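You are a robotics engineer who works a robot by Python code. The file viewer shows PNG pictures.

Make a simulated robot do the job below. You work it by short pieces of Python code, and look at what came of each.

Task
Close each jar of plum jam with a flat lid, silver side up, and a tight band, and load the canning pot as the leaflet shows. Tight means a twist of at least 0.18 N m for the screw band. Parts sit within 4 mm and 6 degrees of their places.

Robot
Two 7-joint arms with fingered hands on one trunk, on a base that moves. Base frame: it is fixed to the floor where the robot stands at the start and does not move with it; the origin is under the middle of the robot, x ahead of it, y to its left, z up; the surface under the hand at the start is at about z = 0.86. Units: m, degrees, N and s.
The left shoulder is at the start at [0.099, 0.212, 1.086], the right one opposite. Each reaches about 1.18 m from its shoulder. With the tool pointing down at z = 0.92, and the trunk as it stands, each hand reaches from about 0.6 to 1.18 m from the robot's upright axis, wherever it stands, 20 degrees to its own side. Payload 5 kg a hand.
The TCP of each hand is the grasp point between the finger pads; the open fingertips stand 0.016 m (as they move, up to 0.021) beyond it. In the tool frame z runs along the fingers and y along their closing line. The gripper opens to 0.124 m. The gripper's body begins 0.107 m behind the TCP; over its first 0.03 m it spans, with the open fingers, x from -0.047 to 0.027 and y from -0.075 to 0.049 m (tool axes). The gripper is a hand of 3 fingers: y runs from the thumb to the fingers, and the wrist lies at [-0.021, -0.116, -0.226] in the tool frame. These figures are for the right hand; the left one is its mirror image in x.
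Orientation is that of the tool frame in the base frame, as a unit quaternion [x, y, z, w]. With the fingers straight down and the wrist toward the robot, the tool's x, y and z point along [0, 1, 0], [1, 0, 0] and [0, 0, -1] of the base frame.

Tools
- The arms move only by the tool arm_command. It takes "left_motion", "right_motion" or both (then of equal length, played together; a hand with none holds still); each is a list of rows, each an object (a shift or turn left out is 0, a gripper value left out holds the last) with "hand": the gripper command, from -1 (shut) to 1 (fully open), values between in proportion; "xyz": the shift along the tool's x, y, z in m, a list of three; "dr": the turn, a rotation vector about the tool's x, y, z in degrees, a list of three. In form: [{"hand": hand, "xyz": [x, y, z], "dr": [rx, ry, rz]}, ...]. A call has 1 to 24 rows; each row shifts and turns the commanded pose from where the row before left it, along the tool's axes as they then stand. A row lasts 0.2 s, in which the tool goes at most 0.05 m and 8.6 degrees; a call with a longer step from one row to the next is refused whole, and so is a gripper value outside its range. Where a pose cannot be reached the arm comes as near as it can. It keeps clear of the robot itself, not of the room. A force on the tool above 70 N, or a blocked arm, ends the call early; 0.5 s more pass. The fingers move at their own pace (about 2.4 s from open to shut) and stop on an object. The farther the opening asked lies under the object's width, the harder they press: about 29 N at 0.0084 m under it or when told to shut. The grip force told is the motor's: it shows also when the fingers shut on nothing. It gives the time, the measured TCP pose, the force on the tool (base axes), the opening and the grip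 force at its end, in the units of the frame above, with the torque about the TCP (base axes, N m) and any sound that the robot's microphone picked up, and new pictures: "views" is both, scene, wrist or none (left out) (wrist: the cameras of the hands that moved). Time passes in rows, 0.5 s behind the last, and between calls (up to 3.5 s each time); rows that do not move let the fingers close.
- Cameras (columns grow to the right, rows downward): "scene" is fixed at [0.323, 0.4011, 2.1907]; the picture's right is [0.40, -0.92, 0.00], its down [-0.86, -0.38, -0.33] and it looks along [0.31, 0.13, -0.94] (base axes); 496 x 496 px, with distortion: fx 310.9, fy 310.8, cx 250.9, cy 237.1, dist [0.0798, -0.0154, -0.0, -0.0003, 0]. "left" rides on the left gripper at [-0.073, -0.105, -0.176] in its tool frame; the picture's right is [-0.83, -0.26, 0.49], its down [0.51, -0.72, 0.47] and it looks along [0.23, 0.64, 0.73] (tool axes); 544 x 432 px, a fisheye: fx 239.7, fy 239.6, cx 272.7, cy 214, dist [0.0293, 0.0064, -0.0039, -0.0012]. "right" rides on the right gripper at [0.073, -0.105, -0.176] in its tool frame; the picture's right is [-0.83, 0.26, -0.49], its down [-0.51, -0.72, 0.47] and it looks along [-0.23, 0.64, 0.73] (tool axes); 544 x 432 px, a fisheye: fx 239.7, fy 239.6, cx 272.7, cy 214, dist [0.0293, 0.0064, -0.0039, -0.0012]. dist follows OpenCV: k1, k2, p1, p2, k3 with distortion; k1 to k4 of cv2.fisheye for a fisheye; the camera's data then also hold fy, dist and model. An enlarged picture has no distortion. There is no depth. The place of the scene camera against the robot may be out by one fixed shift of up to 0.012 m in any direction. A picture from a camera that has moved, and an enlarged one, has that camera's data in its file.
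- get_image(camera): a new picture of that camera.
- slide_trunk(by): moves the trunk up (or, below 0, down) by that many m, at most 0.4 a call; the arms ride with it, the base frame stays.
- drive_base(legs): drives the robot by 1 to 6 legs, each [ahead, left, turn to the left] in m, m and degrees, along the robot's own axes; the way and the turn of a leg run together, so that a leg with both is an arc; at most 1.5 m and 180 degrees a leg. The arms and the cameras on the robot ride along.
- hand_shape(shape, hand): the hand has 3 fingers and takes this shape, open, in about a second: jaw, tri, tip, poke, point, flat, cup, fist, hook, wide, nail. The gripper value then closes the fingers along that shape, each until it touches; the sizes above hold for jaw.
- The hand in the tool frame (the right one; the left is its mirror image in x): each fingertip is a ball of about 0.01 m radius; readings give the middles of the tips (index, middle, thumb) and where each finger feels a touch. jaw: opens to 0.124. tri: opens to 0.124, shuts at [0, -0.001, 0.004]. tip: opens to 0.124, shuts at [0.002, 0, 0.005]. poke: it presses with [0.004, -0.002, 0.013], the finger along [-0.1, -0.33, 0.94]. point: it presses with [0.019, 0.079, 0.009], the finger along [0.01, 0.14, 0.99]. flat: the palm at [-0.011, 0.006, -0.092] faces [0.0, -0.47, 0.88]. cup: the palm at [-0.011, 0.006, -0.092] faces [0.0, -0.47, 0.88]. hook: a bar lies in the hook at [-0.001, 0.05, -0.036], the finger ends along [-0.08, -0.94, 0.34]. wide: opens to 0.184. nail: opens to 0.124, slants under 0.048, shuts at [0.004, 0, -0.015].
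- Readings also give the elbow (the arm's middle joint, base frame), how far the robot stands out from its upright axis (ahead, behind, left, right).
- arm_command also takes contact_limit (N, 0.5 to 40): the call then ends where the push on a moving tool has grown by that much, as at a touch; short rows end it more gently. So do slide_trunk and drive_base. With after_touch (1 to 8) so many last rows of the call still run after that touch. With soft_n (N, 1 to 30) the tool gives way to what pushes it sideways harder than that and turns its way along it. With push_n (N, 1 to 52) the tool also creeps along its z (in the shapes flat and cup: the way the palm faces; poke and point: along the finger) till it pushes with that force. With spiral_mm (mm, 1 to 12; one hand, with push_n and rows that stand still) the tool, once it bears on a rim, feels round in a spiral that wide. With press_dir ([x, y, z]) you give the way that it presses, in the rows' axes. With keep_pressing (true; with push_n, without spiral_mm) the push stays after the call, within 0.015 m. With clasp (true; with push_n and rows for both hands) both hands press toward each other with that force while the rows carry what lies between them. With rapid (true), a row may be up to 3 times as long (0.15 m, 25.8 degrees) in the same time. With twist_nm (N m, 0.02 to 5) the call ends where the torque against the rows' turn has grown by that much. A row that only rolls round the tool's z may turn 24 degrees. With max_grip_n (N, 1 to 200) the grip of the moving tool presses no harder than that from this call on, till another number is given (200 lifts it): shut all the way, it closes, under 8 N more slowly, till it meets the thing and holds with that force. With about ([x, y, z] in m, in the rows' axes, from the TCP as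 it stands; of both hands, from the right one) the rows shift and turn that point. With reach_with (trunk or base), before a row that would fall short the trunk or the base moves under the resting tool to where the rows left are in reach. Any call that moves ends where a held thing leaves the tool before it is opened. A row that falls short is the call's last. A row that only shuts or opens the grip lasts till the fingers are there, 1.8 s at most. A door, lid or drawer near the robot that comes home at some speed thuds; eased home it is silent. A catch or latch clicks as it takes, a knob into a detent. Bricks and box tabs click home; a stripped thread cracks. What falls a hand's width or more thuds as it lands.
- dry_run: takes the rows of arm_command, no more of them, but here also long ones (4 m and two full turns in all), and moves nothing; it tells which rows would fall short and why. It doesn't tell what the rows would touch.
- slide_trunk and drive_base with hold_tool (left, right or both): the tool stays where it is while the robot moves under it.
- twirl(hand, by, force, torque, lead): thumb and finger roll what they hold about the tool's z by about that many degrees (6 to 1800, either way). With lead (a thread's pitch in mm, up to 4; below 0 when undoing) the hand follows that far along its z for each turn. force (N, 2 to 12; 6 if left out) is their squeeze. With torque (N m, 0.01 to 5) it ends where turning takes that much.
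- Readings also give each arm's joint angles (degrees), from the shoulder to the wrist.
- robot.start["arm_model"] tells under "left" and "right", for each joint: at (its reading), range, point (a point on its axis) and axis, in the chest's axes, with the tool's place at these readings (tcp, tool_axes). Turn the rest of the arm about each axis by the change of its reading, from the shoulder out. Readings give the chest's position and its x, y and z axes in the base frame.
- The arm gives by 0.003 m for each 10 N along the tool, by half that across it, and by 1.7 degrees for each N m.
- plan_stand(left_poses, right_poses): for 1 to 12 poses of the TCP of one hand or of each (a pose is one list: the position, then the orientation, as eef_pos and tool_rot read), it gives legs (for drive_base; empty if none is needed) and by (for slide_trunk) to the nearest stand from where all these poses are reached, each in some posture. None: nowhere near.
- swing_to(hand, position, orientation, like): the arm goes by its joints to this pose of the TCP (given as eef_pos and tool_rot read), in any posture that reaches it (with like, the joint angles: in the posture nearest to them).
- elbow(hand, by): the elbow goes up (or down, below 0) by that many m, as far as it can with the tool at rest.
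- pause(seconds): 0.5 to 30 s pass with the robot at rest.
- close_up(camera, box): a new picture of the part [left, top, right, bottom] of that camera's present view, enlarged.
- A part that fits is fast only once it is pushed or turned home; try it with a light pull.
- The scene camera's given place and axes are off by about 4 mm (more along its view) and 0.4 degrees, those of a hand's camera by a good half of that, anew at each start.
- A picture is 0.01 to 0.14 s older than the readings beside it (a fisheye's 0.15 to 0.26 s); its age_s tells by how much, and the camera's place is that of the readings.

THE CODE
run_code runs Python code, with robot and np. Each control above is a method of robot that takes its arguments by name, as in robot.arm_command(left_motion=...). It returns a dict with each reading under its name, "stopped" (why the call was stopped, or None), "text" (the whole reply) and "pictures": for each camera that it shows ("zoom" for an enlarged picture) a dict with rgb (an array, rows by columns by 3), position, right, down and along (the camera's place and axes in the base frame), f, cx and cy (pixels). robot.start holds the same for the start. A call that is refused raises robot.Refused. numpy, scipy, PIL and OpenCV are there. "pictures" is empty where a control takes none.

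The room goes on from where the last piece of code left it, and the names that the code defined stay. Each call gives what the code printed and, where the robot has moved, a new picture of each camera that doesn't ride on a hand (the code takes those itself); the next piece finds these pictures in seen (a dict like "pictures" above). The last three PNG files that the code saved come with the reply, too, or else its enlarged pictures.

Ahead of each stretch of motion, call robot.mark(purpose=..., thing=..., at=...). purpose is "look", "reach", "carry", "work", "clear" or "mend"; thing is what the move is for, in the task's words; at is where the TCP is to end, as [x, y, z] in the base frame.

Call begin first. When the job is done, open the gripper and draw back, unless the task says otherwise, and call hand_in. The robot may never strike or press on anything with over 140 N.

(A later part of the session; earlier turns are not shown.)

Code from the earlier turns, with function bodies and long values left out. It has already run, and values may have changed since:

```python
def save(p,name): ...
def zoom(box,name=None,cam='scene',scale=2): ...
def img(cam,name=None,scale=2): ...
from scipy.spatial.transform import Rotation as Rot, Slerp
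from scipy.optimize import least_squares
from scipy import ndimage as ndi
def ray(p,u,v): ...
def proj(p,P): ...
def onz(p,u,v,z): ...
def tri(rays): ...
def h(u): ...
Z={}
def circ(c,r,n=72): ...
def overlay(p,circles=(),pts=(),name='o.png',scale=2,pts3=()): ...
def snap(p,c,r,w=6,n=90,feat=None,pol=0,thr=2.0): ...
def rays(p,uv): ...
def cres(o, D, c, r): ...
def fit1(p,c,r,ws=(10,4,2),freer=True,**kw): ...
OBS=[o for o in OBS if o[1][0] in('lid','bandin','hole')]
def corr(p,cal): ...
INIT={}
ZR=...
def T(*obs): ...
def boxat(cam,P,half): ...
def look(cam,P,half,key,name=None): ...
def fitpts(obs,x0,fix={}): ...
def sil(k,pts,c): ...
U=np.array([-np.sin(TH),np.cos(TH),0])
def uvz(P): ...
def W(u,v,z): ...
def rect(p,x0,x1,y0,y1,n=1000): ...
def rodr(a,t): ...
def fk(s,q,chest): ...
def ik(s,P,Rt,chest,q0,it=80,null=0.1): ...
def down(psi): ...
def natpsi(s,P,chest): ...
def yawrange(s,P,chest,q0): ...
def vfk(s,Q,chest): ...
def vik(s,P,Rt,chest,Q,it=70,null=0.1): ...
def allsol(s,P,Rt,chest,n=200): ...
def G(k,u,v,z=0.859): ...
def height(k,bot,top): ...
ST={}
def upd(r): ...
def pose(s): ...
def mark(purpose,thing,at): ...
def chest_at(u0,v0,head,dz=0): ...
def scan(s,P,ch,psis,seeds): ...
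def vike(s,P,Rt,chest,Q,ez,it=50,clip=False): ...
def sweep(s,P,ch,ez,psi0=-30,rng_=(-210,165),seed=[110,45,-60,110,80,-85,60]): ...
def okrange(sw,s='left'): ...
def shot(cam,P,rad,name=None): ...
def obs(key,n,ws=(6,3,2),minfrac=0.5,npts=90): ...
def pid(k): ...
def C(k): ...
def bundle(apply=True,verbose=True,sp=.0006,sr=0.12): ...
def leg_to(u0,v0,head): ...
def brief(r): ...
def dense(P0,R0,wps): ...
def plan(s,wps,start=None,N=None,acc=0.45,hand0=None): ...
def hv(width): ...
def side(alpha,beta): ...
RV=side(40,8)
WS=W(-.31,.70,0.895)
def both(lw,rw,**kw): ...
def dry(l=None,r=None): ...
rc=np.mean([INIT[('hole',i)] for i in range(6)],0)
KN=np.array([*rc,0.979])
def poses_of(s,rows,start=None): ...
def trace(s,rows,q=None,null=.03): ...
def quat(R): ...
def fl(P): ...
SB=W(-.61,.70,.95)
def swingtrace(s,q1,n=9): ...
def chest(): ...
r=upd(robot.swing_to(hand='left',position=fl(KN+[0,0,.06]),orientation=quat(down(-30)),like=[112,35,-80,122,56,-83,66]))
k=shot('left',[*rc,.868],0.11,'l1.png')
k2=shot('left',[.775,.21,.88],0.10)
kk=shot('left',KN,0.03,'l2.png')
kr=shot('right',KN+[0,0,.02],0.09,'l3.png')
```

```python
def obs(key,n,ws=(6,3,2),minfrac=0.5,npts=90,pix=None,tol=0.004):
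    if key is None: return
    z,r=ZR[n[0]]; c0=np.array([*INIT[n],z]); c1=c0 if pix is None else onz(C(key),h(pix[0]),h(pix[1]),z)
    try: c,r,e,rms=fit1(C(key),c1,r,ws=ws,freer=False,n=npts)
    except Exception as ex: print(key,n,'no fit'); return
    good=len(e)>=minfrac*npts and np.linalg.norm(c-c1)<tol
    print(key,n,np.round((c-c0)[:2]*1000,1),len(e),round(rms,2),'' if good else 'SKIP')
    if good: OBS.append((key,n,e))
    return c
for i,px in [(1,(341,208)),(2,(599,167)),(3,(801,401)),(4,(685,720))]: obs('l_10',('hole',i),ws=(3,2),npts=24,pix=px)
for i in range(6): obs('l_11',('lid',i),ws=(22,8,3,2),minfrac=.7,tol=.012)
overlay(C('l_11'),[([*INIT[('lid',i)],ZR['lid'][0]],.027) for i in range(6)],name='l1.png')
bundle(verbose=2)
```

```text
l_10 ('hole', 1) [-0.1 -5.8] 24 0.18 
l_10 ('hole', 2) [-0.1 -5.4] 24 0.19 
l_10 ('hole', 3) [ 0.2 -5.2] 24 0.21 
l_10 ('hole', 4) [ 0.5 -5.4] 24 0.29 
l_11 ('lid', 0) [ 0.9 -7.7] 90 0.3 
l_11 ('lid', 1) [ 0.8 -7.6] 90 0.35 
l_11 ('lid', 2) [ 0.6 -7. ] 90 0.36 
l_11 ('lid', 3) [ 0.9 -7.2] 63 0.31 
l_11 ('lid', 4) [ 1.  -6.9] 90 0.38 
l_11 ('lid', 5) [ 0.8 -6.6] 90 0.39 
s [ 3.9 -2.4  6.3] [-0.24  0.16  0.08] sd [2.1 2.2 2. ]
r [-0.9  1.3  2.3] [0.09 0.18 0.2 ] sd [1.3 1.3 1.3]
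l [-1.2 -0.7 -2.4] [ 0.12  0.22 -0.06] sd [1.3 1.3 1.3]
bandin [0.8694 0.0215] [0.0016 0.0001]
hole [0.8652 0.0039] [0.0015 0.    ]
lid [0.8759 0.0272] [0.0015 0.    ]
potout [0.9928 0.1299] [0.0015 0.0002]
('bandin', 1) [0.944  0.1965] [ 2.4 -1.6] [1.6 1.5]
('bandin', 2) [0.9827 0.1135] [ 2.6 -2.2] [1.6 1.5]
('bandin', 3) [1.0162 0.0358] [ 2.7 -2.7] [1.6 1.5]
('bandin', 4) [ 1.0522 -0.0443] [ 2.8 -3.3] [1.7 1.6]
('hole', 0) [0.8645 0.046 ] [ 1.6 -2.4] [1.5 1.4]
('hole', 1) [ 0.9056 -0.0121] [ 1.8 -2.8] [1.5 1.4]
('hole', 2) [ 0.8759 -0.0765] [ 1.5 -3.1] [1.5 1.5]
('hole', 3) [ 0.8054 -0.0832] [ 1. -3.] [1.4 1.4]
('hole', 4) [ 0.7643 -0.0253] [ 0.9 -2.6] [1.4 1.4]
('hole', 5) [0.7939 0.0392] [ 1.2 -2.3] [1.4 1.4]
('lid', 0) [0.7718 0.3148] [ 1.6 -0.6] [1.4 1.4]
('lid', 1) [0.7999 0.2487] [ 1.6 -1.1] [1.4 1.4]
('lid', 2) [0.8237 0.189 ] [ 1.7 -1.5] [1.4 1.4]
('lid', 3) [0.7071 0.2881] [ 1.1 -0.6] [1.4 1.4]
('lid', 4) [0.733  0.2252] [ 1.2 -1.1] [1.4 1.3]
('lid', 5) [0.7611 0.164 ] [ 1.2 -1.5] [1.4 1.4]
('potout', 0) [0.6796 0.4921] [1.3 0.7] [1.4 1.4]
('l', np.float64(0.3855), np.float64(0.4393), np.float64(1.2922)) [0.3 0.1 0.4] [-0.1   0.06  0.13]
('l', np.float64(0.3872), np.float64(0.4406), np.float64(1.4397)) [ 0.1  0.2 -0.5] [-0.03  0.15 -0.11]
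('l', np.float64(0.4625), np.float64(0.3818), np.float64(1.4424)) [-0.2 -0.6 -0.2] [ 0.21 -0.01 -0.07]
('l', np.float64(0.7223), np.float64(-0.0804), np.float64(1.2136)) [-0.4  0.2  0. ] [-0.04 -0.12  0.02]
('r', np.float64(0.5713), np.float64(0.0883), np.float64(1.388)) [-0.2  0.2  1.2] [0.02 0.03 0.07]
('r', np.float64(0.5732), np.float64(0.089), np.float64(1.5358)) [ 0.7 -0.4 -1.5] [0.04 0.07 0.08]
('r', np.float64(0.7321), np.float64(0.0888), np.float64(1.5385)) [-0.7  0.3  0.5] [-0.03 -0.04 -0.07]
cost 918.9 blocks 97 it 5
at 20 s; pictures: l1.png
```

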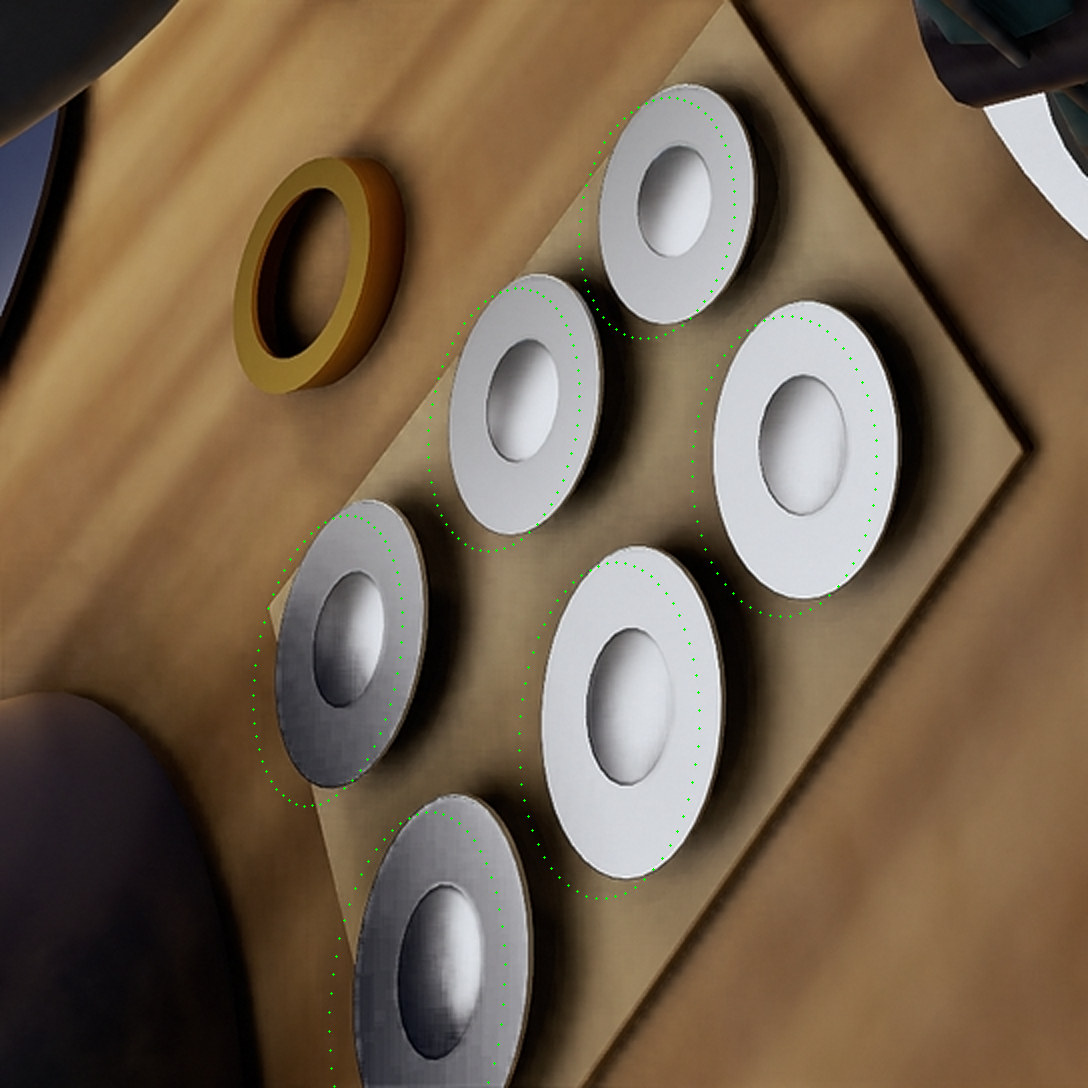

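```python
k=shot('right',[.765,.24,.877],0.11)
for i in (1,2,4,5): obs(k,('lid',i),ws=(8,3,2),minfrac=.6,tol=.03)
overlay(C(k),[([*INIT[('lid',i)],ZR['lid'][0]],.027) for i in range(6)],name='l1.png')
rc=np.mean([INIT[('hole',i)] for i in range(6)],0); print(rc)
print(fitpts([('l_12',[(477,470),(610,333),(719,460),(585,605),(520,370),(690,560)])],[*rc,.975,.008],{2:.975}))
print(fitpts([('l_12',[(477,470),(610,333),(719,460),(585,605),(520,370),(690,560)])],[*rc,.975,.008],{0:rc[0],1:rc[1]}))
print(sil('r_13',[(843,368),(877,297),(886,291),(922,303),(884,379),(853,375),(912,330),(903,358)],rc))
k=shot('right',[1.06,.13,.9],0.12,'l2.png'); print(k)
```

```text
r_14 ('lid', 1) [-0.9  6.1] 90 0.23 
r_14 ('lid', 2) [-1.   5.9] 90 0.24 
r_14 ('lid', 4) [-0.9  4.3] 90 0.37 
r_14 ('lid', 5) [-1.4  4.6] 90 0.24 
[ 0.8349 -0.0186]
(array([ 0.8362, -0.018 ,  0.975 ,  0.0088]), array([-1.1,  0.5, -2. , -0.2,  0.8,  2. ]))
(array([ 0.8349, -0.0186,  0.9776,  0.0087]), array([-1. ,  0.5, -2. , -0.1,  0.8,  2. ]))
[[ 0.0124  0.9768]
 [-0.0077  0.9783]
 [-0.01    0.9764]
 [-0.0095  0.9612]
 [ 0.0128  0.9612]
 [ 0.0135  0.9723]
 [-0.0015  0.9599]
 [ 0.0064  0.9581]]
r_15
at 20 s; pictures: l1.png, l2.png
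```

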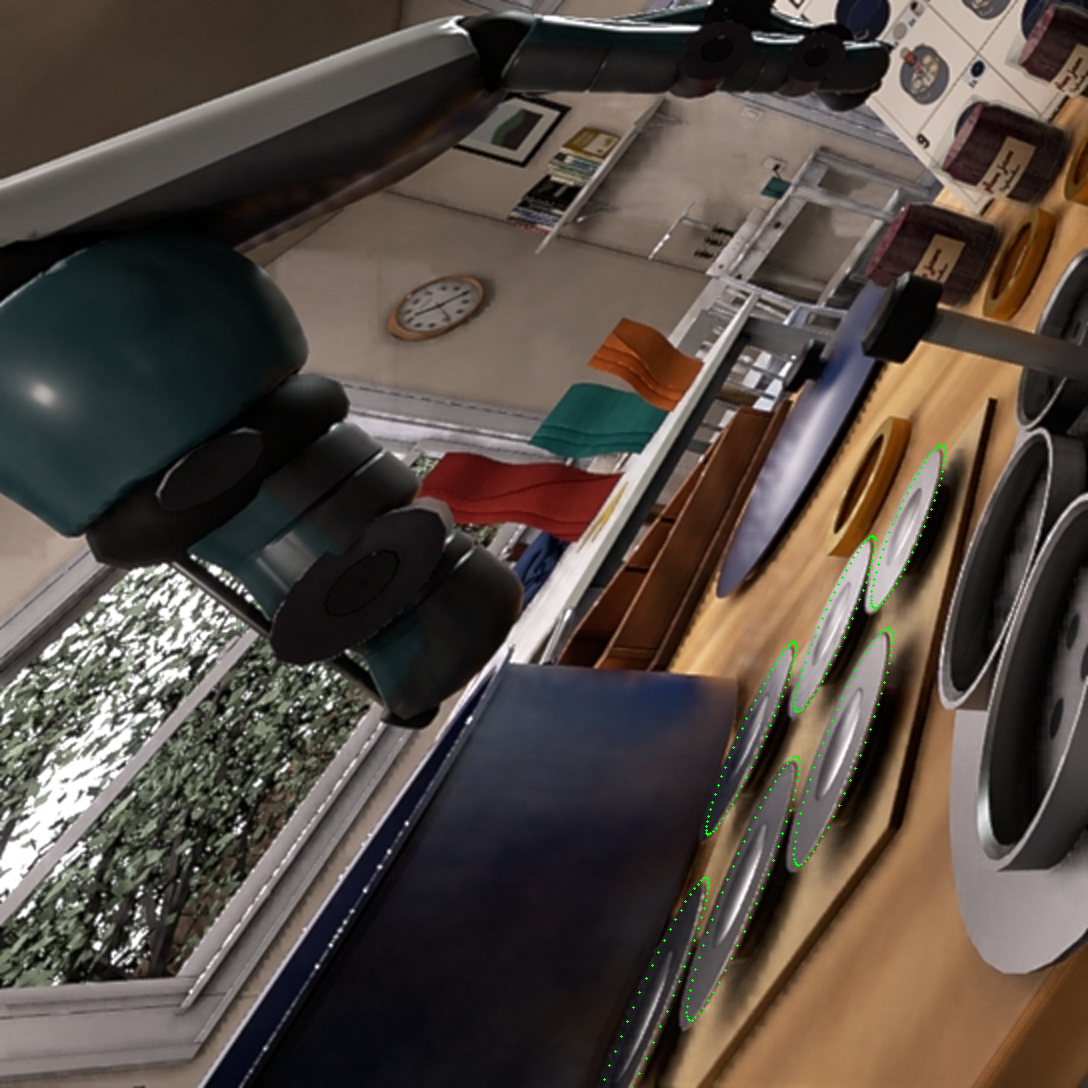

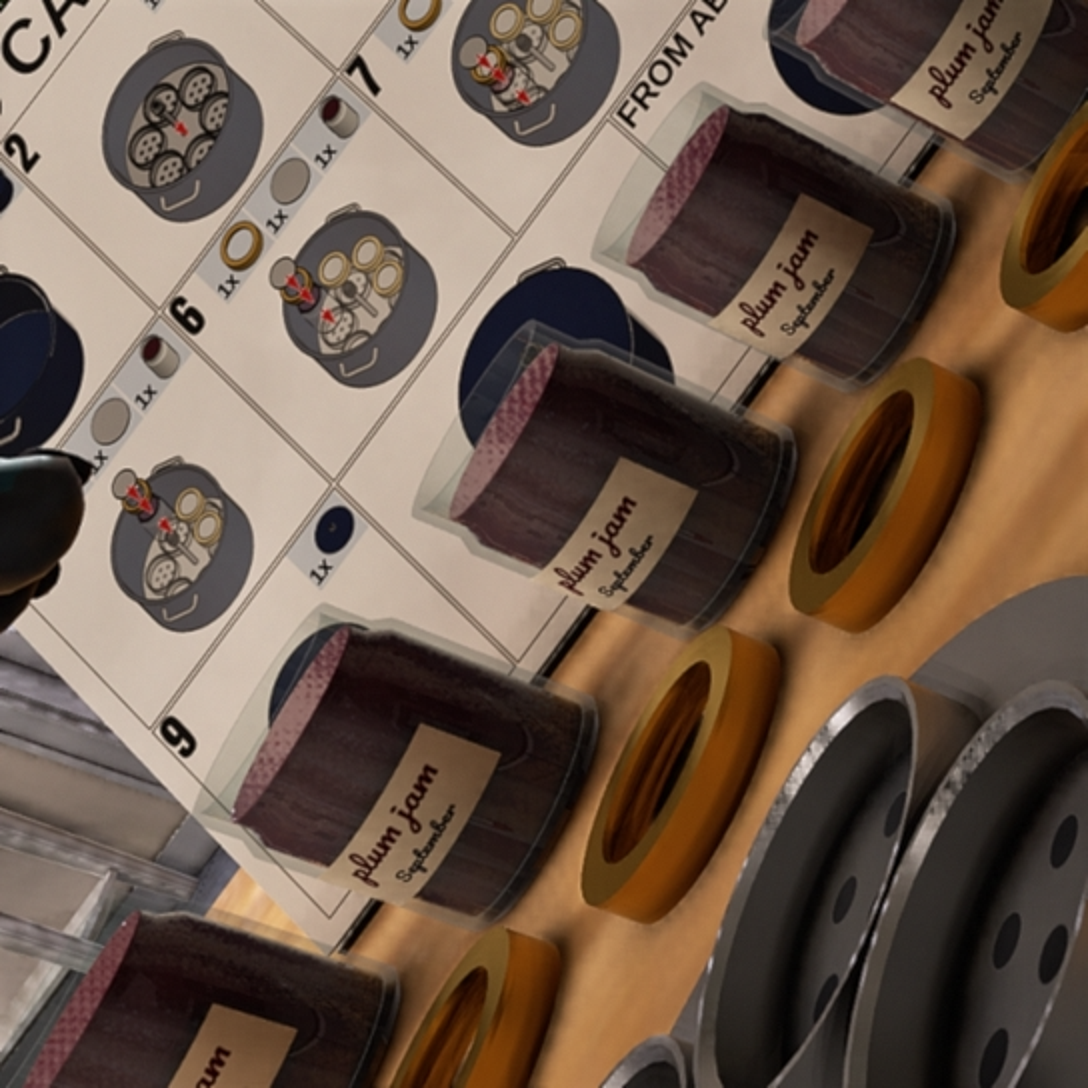

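```python
bundle(verbose=1)
rc=np.mean([INIT[('hole',i)] for i in range(6)],0); print(rc)
def cmd(l=None,r=None,quiet=False,**kw):
    if l: kw['left_motion']=l
    if r: kw['right_motion']=r
    res=upd(robot.arm_command(**kw))
    if not quiet: brief(res)
    return res
def tips(s='left'):
    P,R=pose(s); return P+np.array(ST[s+'_fingertips'])@R.T
Rk=down(-30); Pk=np.array([*rc,0.9705])-Rk[:,0]*0.003
mark('reach','rack',Pk)
rows=plan('left',[(Pk,Rk,{'hand':hv(.05),'v':.014})])+[{'hand':-1}]
print(len(rows)); r=cmd(rows); print(r['text'])
kk=shot('left',[*rc,.97],0.05,'l1.png'); kr=shot('right',[*rc,1.0],0.07,'l2.png')
```

```text
s [ 4.1 -2.3  6.4] [-0.25  0.16  0.06] sd [2.  2.2 1.9]
r [-0.7  1.2  2.2] [0.1  0.2  0.18] sd [1.  1.2 1.2]
l [-0.9 -0.9 -2.5] [ 0.13  0.18 -0.12] sd [1.2 1.1 1.1]
bandin [0.8699 0.0215] [0.0012 0.0001]
hole [0.8656 0.0039] [0.0011 0.    ]
lid [0.8763 0.0272] [0.0011 0.    ]
potout [0.9931 0.1298] [0.0011 0.0002]
cost 988.6 blocks 101 it 5
[ 0.8347 -0.0188]
7
t 24.1 stopped: None | chest axes: [[0.8571, 0.2229, -0.4644], [-0.2517, 0.9678, 0.0001], [0.4494, 0.1167, 0.8857]]
  l uvz [-0.3626  0.7489  0.9697] psi -30.5 tilt 0.11 F [-0.8, -0.4, 0.0] T [0.01, -0.02, 0.0] w 0.0168 g 18.7 q [105  34 -81 122  48 -81  67] elb [0.16 0.67 1.15]
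  r uvz [-0.6099  0.7003  0.9487] psi -49.7 tilt 81.97 F [0.6, -1.1, 0.1] T [0.0, -0.01, 0.01] w 0.1237 g 0.0 q [-43 104  25 129 126  53  38] elb [-0.91  0.21  1.24]
   left_touch : [[-0.0017, 0.0103, 0.0051], [0.0115, 0.0137, 0.0046], [0.0031, -0.0067, 0.003]]
   left joints allow a turn about the tool's z of : [230.0, -100.0]
clock: 24.1
left_eef_pos: [0.8318, -0.0223, 0.9697]
left_tool_rot: [0.744, 0.668, -0.001, 0.0]
left_wrist_force: [-0.8, -0.4, 0.0]
left_wrist_torque: [0.01, -0.02, 0.0]
left_gripper_width: 0.0168
left_gripper_force: 18.7
left_shape: jaw
left_fingertips: [[-0.0089, 0.0129, 0.0033], [0.0163, 0.0215, 0.005], [-0.001, -0.0154, 0.003]]
left_touch: [[-0.0017, 0.0103, 0.0051], [0.0115, 0.0137, 0.0046], [0.0031, -0.0067, 0.003]]
left_joint angles: [105.2, 34.4, -81.3, 122.2, 48.5, -81.4, 66.6]
left_elbow: [0.5501, 0.4197, 1.1478]
right_eef_pos: [0.8893, -0.2677, 0.9487]
right_tool_rot: [0.638, 0.404, 0.555, -0.35]
right_wrist_force: [0.6, -1.1, 0.1]
right_wrist_torque: [0.0, -0.01, 0.01]
right_gripper_width: 0.1237
right_gripper_force: 0.0
right_shape: jaw
right_fingertips: [[0.009, 0.0712, 0.0038], [-0.016, 0.0724, 0.0045], [-0.0005, -0.0719, 0.0024]]
right_joint angles: [-43.2, 103.7, 25.1, 128.6, 126.4, 53.1, 38.5]
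right_elbow: [0.5692, -0.74, 1.2436]
left joints allow a turn about the tool's z of: [230.0, -100.0]
trunk travel left (down, up): [-0.427, 0.137]
robot x, y, heading: [0.2009, -0.1392, 14.6]
stands out: [0.717, 0.261, 0.532, 0.764]
chest position: [0.2522, -0.1266, 1.2421]
chest axes: [[0.8571, 0.2229, -0.4644], [-0.2517, 0.9678, 0.0001], [0.4494, 0.1167, 0.8857]]
at 24 s; pictures: scene, l1.png, l2.png
```

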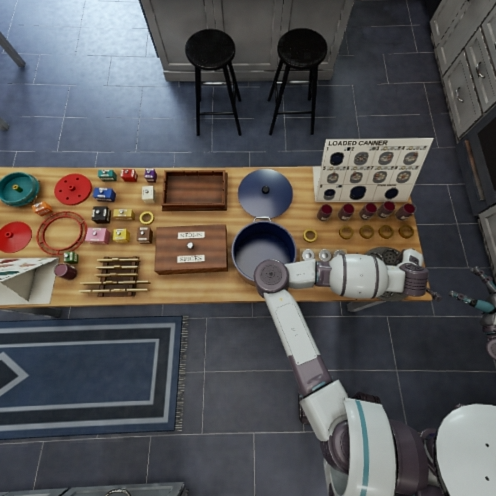

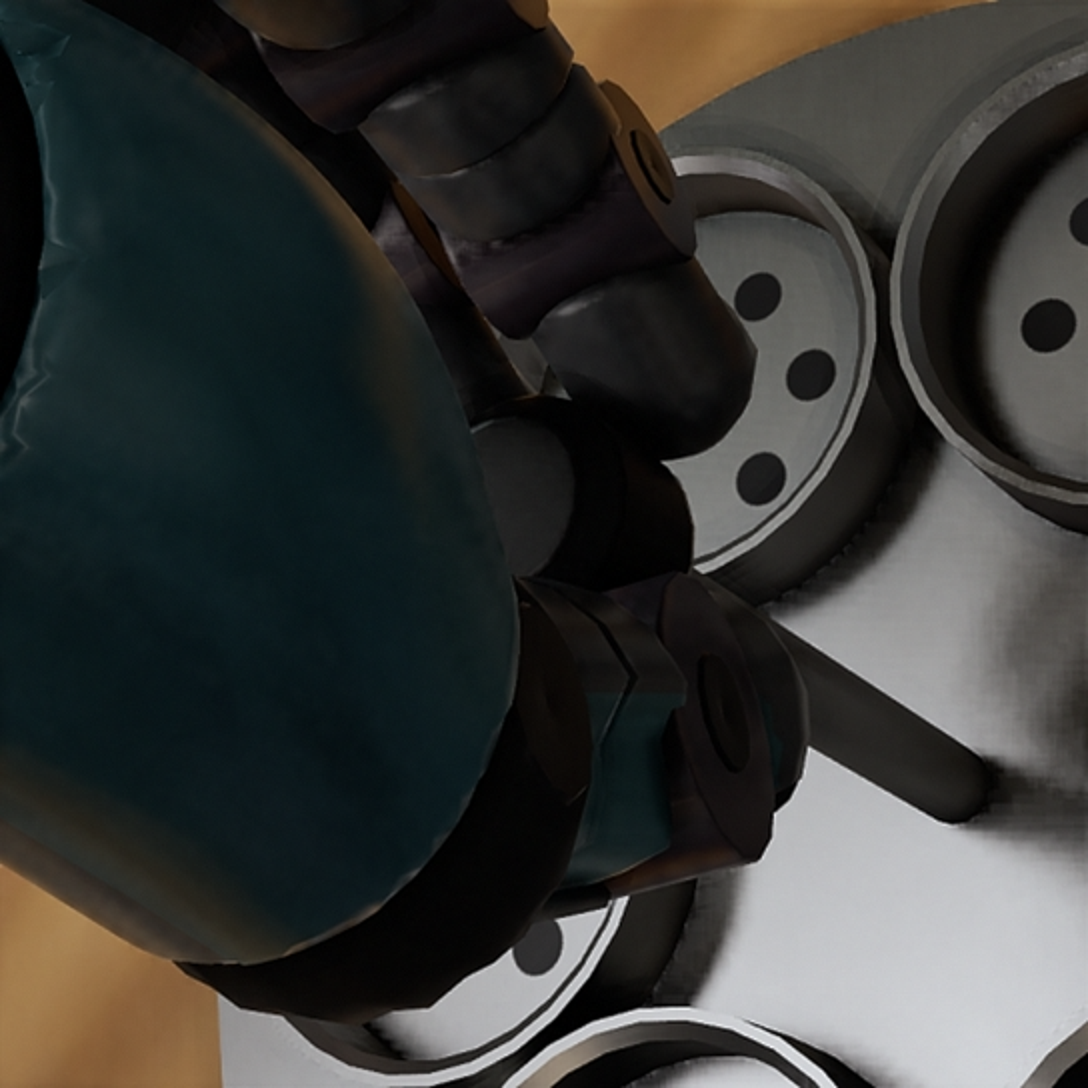

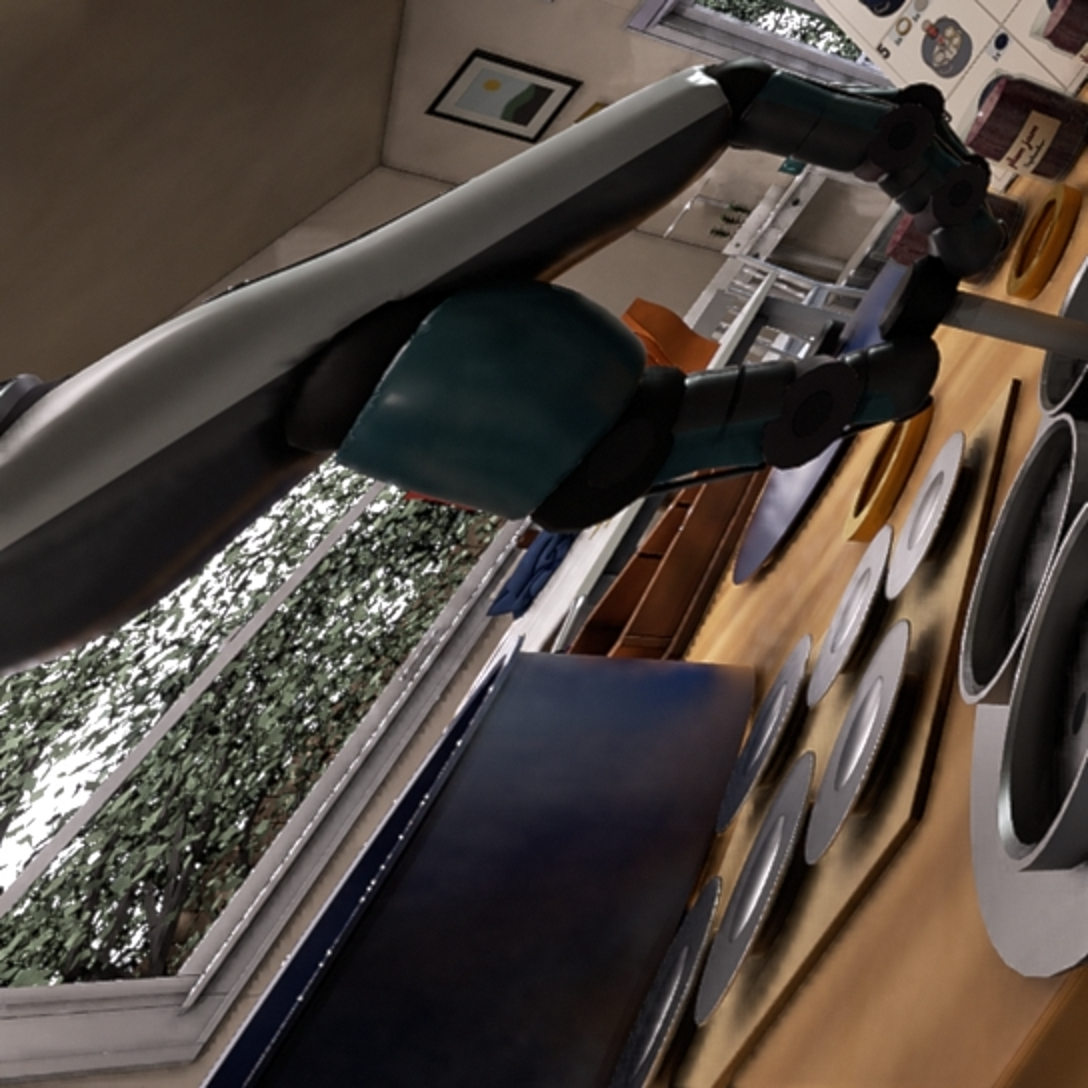

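```python
CMD={'left':poses_of('left',rows,(KN+[0,0,.06],down(-30)))[-1],'right':(SB.copy(),RV.copy())}
def dev(s):
    P,R=pose(s); return np.round(uvz(P-CMD[s][0])*1000,1),np.round(uvz(np.degrees(Rot.from_matrix(R@CMD[s][1].T).as_rotvec())),2)
print(dev('left'),dev('right'))
_plan=plan
def plan(s,wps,start=None,**kw): return _plan(s,wps,start=start or CMD[s],**kw)
def cmd(l=None,r=None,quiet=False,**kw):
    if l: kw['left_motion']=l
    if r: kw['right_motion']=r
    res=upd(robot.arm_command(**kw))
    for s,rows in (('left',l),('right',r)):
        if rows:
            CMD[s]=poses_of(s,rows,CMD[s])[-1]
            d=dev(s)
            if not quiet: print(' dev',s,*d)
            if res['stopped'] or np.linalg.norm(d[0])>6 or np.linalg.norm(d[1])>3: CMD[s]=pose(s); print(' resync',s)
    if not quiet: brief(res)
    return res
def brief(r):
    print('t',r['clock'],'stopped:',r['stopped'])
    for s in ('left','right'):
        P,R=pose(s); y=uvz(R[:,1]); 
        print(' ',s[0],'uvz',uvz(P),'psi %.1f'%np.degrees(np.arctan2(y[0],y[1])),'F',ST[s+'_wrist_force'],'T',ST[s+'_wrist_torque'],'w',ST[s+'_gripper_width'],'g',ST[s+'_gripper_force'],'q',np.round(ST[s+'_joint angles']).astype(int),'elb',uvz(ST[s+'_elbow']).round(2))
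    for k in r:
        if k not in robot.start: print('  ',k,':',r[k])
    for ln in r['text'].split('\n'):
        if ln.split(':')[0] not in r: print('  TEXT',ln)
def holes(key,c,z,yaw,which=range(6),w=(14,5,2)):
    """centre holes of the cups -> rack centre and yaw (deg, of cup 0)"""
    out=[]
    for i in which:
        a=np.radians(yaw-60*i); c0=np.array([c[0]+.0711*np.cos(a),c[1]+.0711*np.sin(a),z])
        try: cc,r,e,rms=fit1(C(key),c0,.0039,ws=w,freer=False,n=24,feat=lambda im:im.mean(2),pol=1,thr=1)
        except Exception: continue
        if len(e)>=21 and rms<.4: out.append((i,cc))
    if len(out)<2: print('few holes',out); return None
    s=least_squares(lambda x:np.concatenate([cc[:2]-x[:2]-.0711*np.array([np.cos(np.radians(x[2]-60*i)),np.sin(np.radians(x[2]-60*i))]) for i,cc in out]),[c[0],c[1],yaw],x_scale=[1e-3,1e-3,1])
    print('holes',[i for i,_ in out],s.x,'res',np.round(np.abs(s.fun).max()*1000,2)); return s.x
k=shot('left',[*rc,.866],0.11); hx=holes(k,rc,ZR['hole'][0],65.4,which=(1,2,3,4))
P,R=pose('left'); print('in hand',R.T@(np.array([hx[0],hx[1],P[2]])-P))
POT=INIT[('potout',0)]; print(POT)
Rp=down(-40.3); inh=R.T@(np.array([hx[0],hx[1],P[2]])-P); Ph=np.array([*POT,1.125])-Rp@inh
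P0,R0=CMD['left']
rows=plan('left',[(P0+[0,0,.015],R0,{'v':.008}),(P0+[0,0,.175],R0,{'r':.10,'v':.035}),(Ph+[0,0,.02]-U*.03,Rp,{'r':.05,'v':.04}),(Ph,Rp)],acc=.25); dry(rows); trace('left',rows)
```

```text
(array([-0.3, -1.5, -1.4]), array([ 0.07, -0.14, -0.35])) (array([ 0.1,  0.3, -1.3]), array([-0.05, -0.1 ,  0.29]))
holes [2, 3, 4] [ 0.834  -0.0165 65.3882] res 0.09
in hand [ 0.006   0.0016 -0.    ]
[0.6792 0.4917]
22 rows; ['every row is in reach']
1 [106  34 -81 122  49 -82  66] 0.0 elb [0.15 0.67 1.15] wr [-0.29  0.66  1.2 ] 0.509
2 [107  34 -81 122  50 -82  66] 0.0 elb [0.15 0.67 1.16] wr [-0.29  0.66  1.21] 0.509
3 [108  34 -80 122  52 -82  66] 0.0 elb [0.15 0.68 1.17] wr [-0.29  0.66  1.22] 0.508
4 [110  34 -79 122  54 -83  66] 0.0 elb [0.15 0.68 1.18] wr [-0.29  0.66  1.25] 0.509
5 [113  34 -78 122  58 -85  65] 0.0 elb [0.15 0.68 1.2 ] wr [-0.29  0.66  1.28] 0.511
6 [115  34 -76 121  61 -86  65] 0.0 elb [0.15 0.68 1.22] wr [-0.28  0.66  1.32] 0.514
7 [117  36 -75 122  65 -86  63] 0.0 elb [0.17 0.68 1.24] wr [-0.27  0.66  1.35] 0.513
8 [119  40 -73 122  68 -86  60] 0.0 elb [0.19 0.66 1.25] wr [-0.23  0.67  1.36] 0.507
9 [119  44 -72 124  70 -84  56] 0.0 elb [0.23 0.64 1.25] wr [-0.19  0.68  1.37] 0.499
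10 [118  49 -71 125  72 -82  52] 0.0 elb [0.27 0.62 1.25] wr [-0.16  0.68  1.37] 0.492
11 [117  54 -70 125  74 -80  47] 0.0 elb [0.3  0.6  1.24] wr [-0.12  0.69  1.37] 0.488
12 [117  59 -70 125  76 -78  42] 0.0 elb [0.33 0.57 1.24] wr [-0.08  0.69  1.37] 0.487
13 [116  64 -69 125  79 -76  37] 0.0 elb [0.35 0.54 1.24] wr [-0.04  0.7   1.37] 0.49
14 [115  68 -68 124  82 -75  31] 0.0 elb [0.38 0.51 1.24] wr [0.   0.71 1.37] 0.496
15 [114  72 -67 123  85 -73  25] 0.0 elb [0.39 0.48 1.24] wr [0.04 0.71 1.37] 0.504
16 [113  76 -66 121  88 -72  19] 0.0 elb [0.41 0.46 1.23] wr [0.08 0.72 1.37] 0.516
17 [112  79 -66 119  91 -71  12] 0.0 elb [0.42 0.43 1.24] wr [0.12 0.73 1.37] 0.531
18 [111  82 -65 116  94 -70   6] 0.0 elb [0.43 0.41 1.24] wr [0.16 0.73 1.37] 0.548
19 [110  84 -65 113  97 -69  -1] 0.0 elb [0.44 0.39 1.24] wr [0.2  0.74 1.37] 0.567
20 [109  86 -65 111  99 -69  -6] 0.0 elb [0.44 0.38 1.24] wr [0.23 0.74 1.36] 0.581
21 [108  88 -65 110 100 -68  -9] 0.0 elb [0.45 0.36 1.24] wr [0.25 0.74 1.35] 0.589
22 [108  88 -66 109 101 -67 -10] 0.0 elb [0.45 0.36 1.24] wr [0.26 0.74 1.35] 0.592
at 24 s; pictures: scene, 110_zoom.png
```

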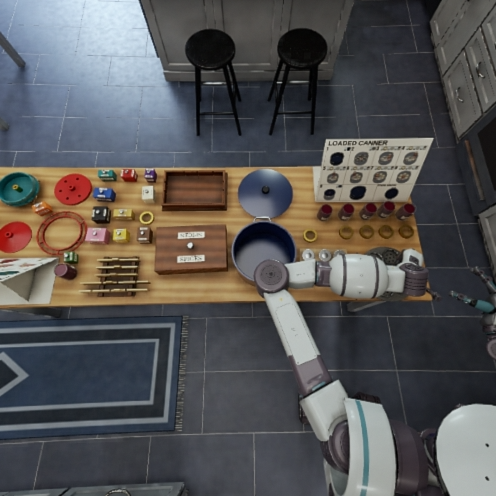

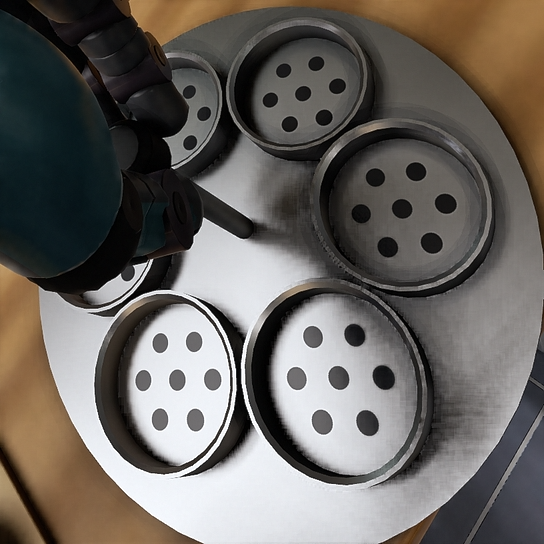

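```python
mark('carry','rack',np.array([*POT,.974])-Rp@inh)
r=cmd(rows)
kl=shot('left',[*POT,1.0],0.15,'l1.png'); ks=shot('scene',[*POT,1.0],0.16,'l2.png'); kr=shot('right',[*POT,1.02],0.17,'l3.png'); print(kl,ks,kr)
```

```text
dev left [-1.9 -1.7 -0.3] [-0.11  0.03  0.15]
t 29.8 stopped: None
  l uvz [0.1631 0.8146 1.1247] psi -40.1 F [0.4, 0.3, -4.3] T [0.03, -0.01, 0.0] w 0.0073 g 28.9 q [102  89 -59 110 100 -67  -9] elb [0.45 0.36 1.24]
  r uvz [-0.6097  0.7007  0.9487] psi -49.7 F [-0.1, -0.3, -0.4] T [0.0, 0.01, -0.04] w 0.1237 g 0.1 q [-44 104  25 128 126  53  39] elb [-0.91  0.21  1.25]
   left_touch : [None, [0.0122, 0.0174, 0.0048], [0.0002, -0.004, 0.0032]]
   left joints allow a turn about the tool's z of : [160.0, -100.0]
l_19 s_20 r_21
at 30 s; pictures: scene, l1.png, l2.png, l3.png
```

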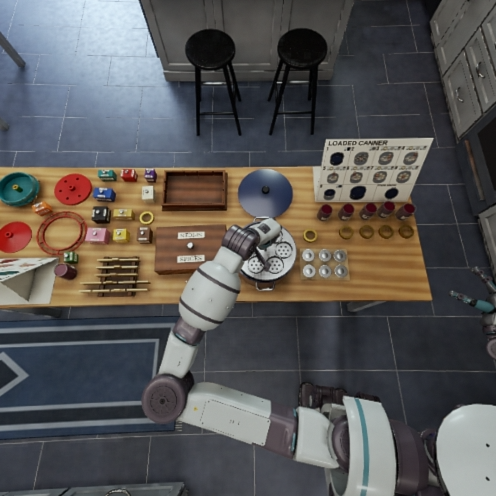

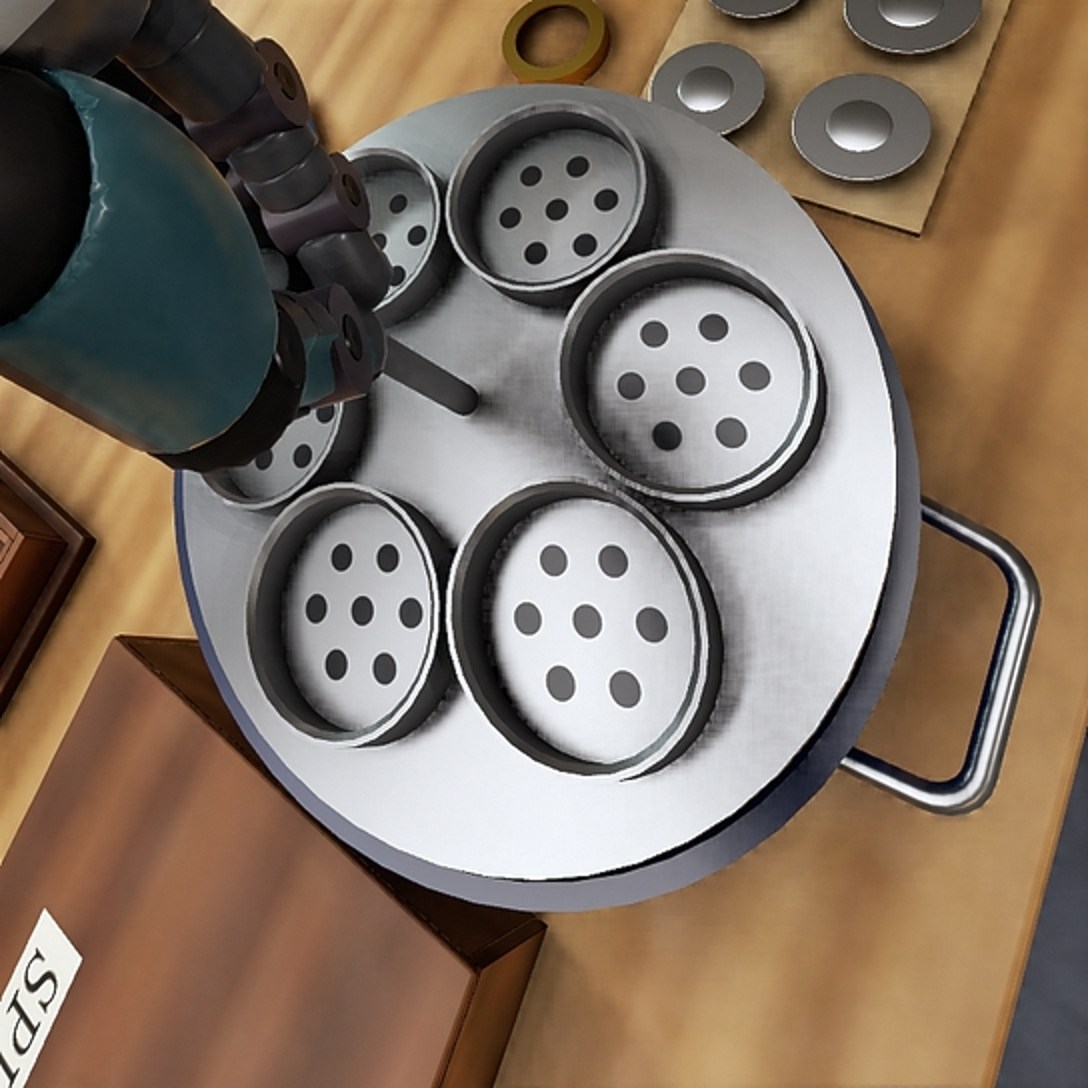

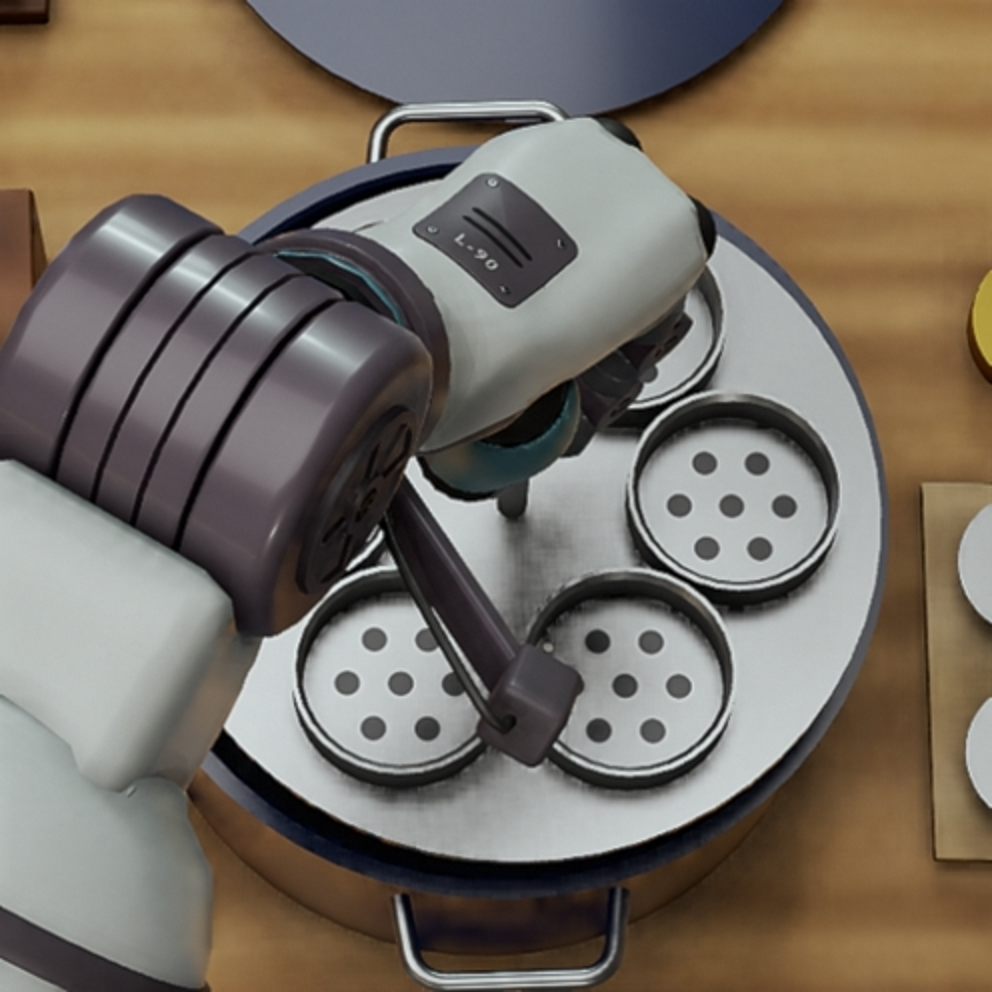

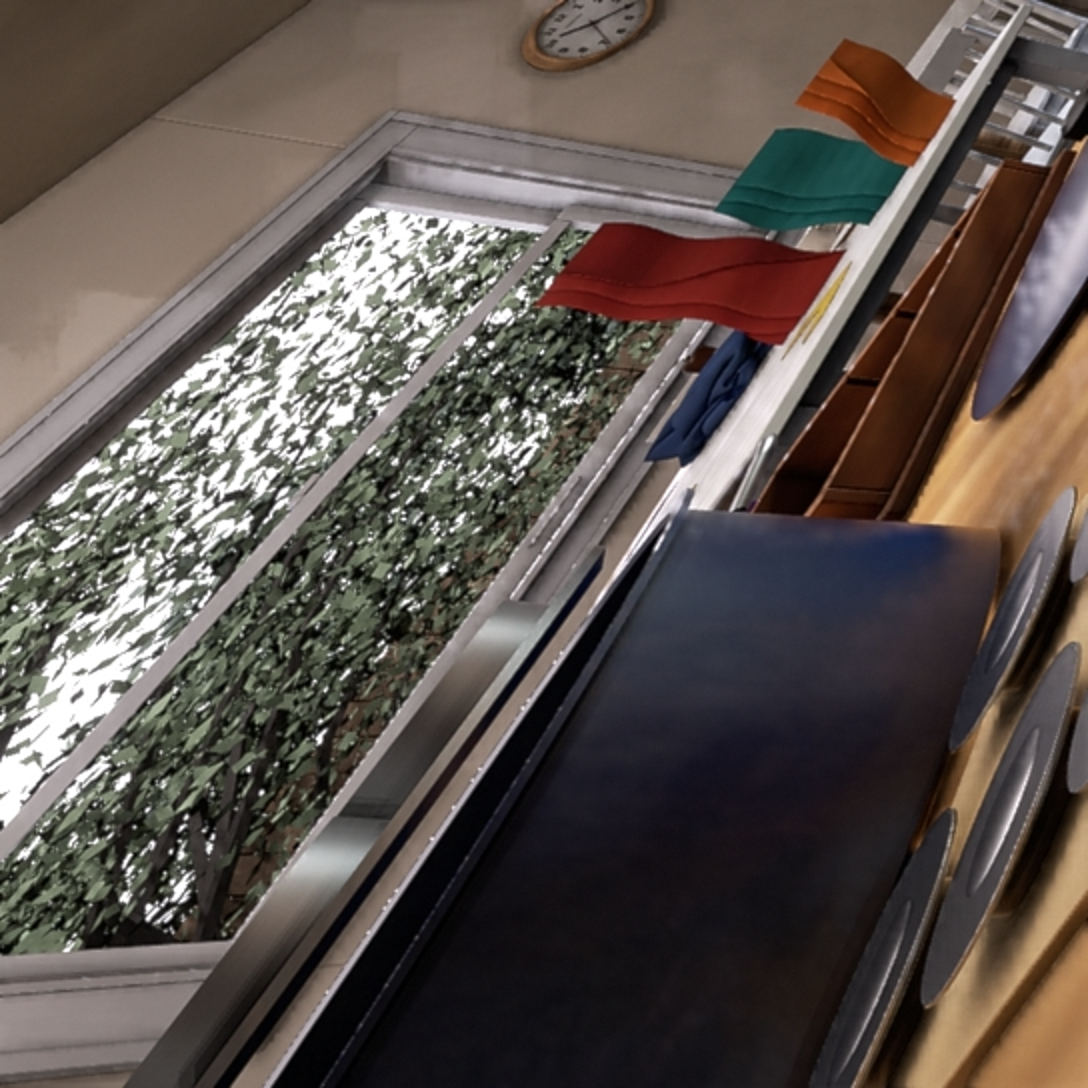

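```python
print(ST['left_fingertips'])
def blobs(key):
    g=Z[key]['rgb'].astype(float).mean(2); bg=ndi.grey_closing(g,size=(31,31)); m=(g<0.72*bg); lab,n=ndi.label(m); out=[]
    for i,sl in enumerate(ndi.find_objects(lab)):
        ys,xs=np.nonzero(lab[sl]==i+1)
        if not 25<len(xs)<900: continue
        ev=np.linalg.eigvalsh(np.cov(xs,ys)); 
        if ev[0]>0 and ev[1]/ev[0]<4 and abs(len(xs)/(4*np.pi*np.sqrt(ev[0]*ev[1]))-1)<.06: out.append((xs.mean()+sl[1].start,ys.mean()+sl[0].start))
    return np.array(out)
b=blobs('r_9'); pp=np.array([onz(C('r_9'),*q,ZR['hole'][0]) for q in b]); d=pp[:,:2]-INIT[('hole',4)]; n=np.linalg.norm(d,axis=1); print(np.c_[n,np.degrees(np.arctan2(d[:,1],d[:,0]))][n<.025])
```

```text
[[-0.0097, 0.0018, 0.0014], [0.0145, 0.0223, 0.0061], [-0.0005, -0.0111, 0.0035]]
[[   0.017     4.9109]
 [   0.0169   65.3831]
 [   0.0171  -54.8467]
 [   0.0001  -62.5154]
 [   0.0169  125.7393]
 [   0.0172 -114.7789]
 [   0.0171 -174.1168]]
at 30 s; pictures: none, as the robot has not moved
```

```python
HP=np.array([[.0711*np.cos(np.radians(60*i))+rr*np.cos(np.radians(60*j)),.0711*np.sin(np.radians(60*i))+rr*np.sin(np.radians(60*j)),0] for i in range(6) for rr,j in [(0,0)]+[(.017,j) for j in range(6)]])
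def rackpose(keys,c,yaw,level=False,gate=(22,10,3)):
    x=np.r_[c,0,0,yaw]; B={k:blobs(k) for k in keys}
    def model(x): return HP@(Rot.from_rotvec(np.radians([x[3],x[4],0]))*Rot.from_euler('z',x[5],degrees=True)).as_matrix().T+x[:3]
    for gi,g in enumerate(gate):
        M={}
        for k in keys:
            q=proj(C(k),model(x)); D=np.linalg.norm(B[k][:,None]-q[None],axis=2); j=D.argmin(1); ok=D.min(1)<g; M[k]=(B[k][ok],j[ok])
        def f(y):
            return np.concatenate([(proj(C(k),model(y)[M[k][1]])-M[k][0]).ravel() for k in keys if len(M[k][1])]+[y[3:5]*(100 if level or gi==0 else 0.01),[(y[2]-c[2])*(1e4 if level or gi==0 else 1)]])
        s=least_squares(f,x,x_scale=[1e-3]*3+[.3]*3,loss='soft_l1'); x=s.x
    print(keys,'rack',x[:3],'tilt',x[3:5].round(2),'yaw',x[5].round(2),'n',[len(M[k][1]) for k in keys],'rms',np.sqrt(np.mean(s.fun**2)).round(2)); return x
xr=rackpose(['l_19'],[*POT,1.02],55.1); xs=rackpose(['s_20'],[*xr[:3]],55.1,level=True,gate=(8,5,3))
for k in ('l_19','s_20'):
    c,r,e,rms=fit1(C(k),[*POT,ZR['potout'][0]],ZR['potout'][1],ws=(6,3,2),freer=False,n=180); print(k,'pot',c,len(e),rms)
    overlay(C(k),[(c,r)],pts=e,name=k+'.png')
```

```text
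['l_19'] rack [0.6751 0.487  1.0184] tilt [-2.39  3.39] yaw 52.68 n [30] rms 0.16
['s_20'] rack [0.6768 0.4857 1.0184] tilt [0. 0.] yaw 52.48 n [18] rms 0.62
l_19 pot [0.6786 0.4921 0.9931] 107 0.21568017588697963
s_20 pot [0.6793 0.4918 0.9931] 131 0.35477877144665554
at 30 s; pictures: l_19.png, s_20.png
```

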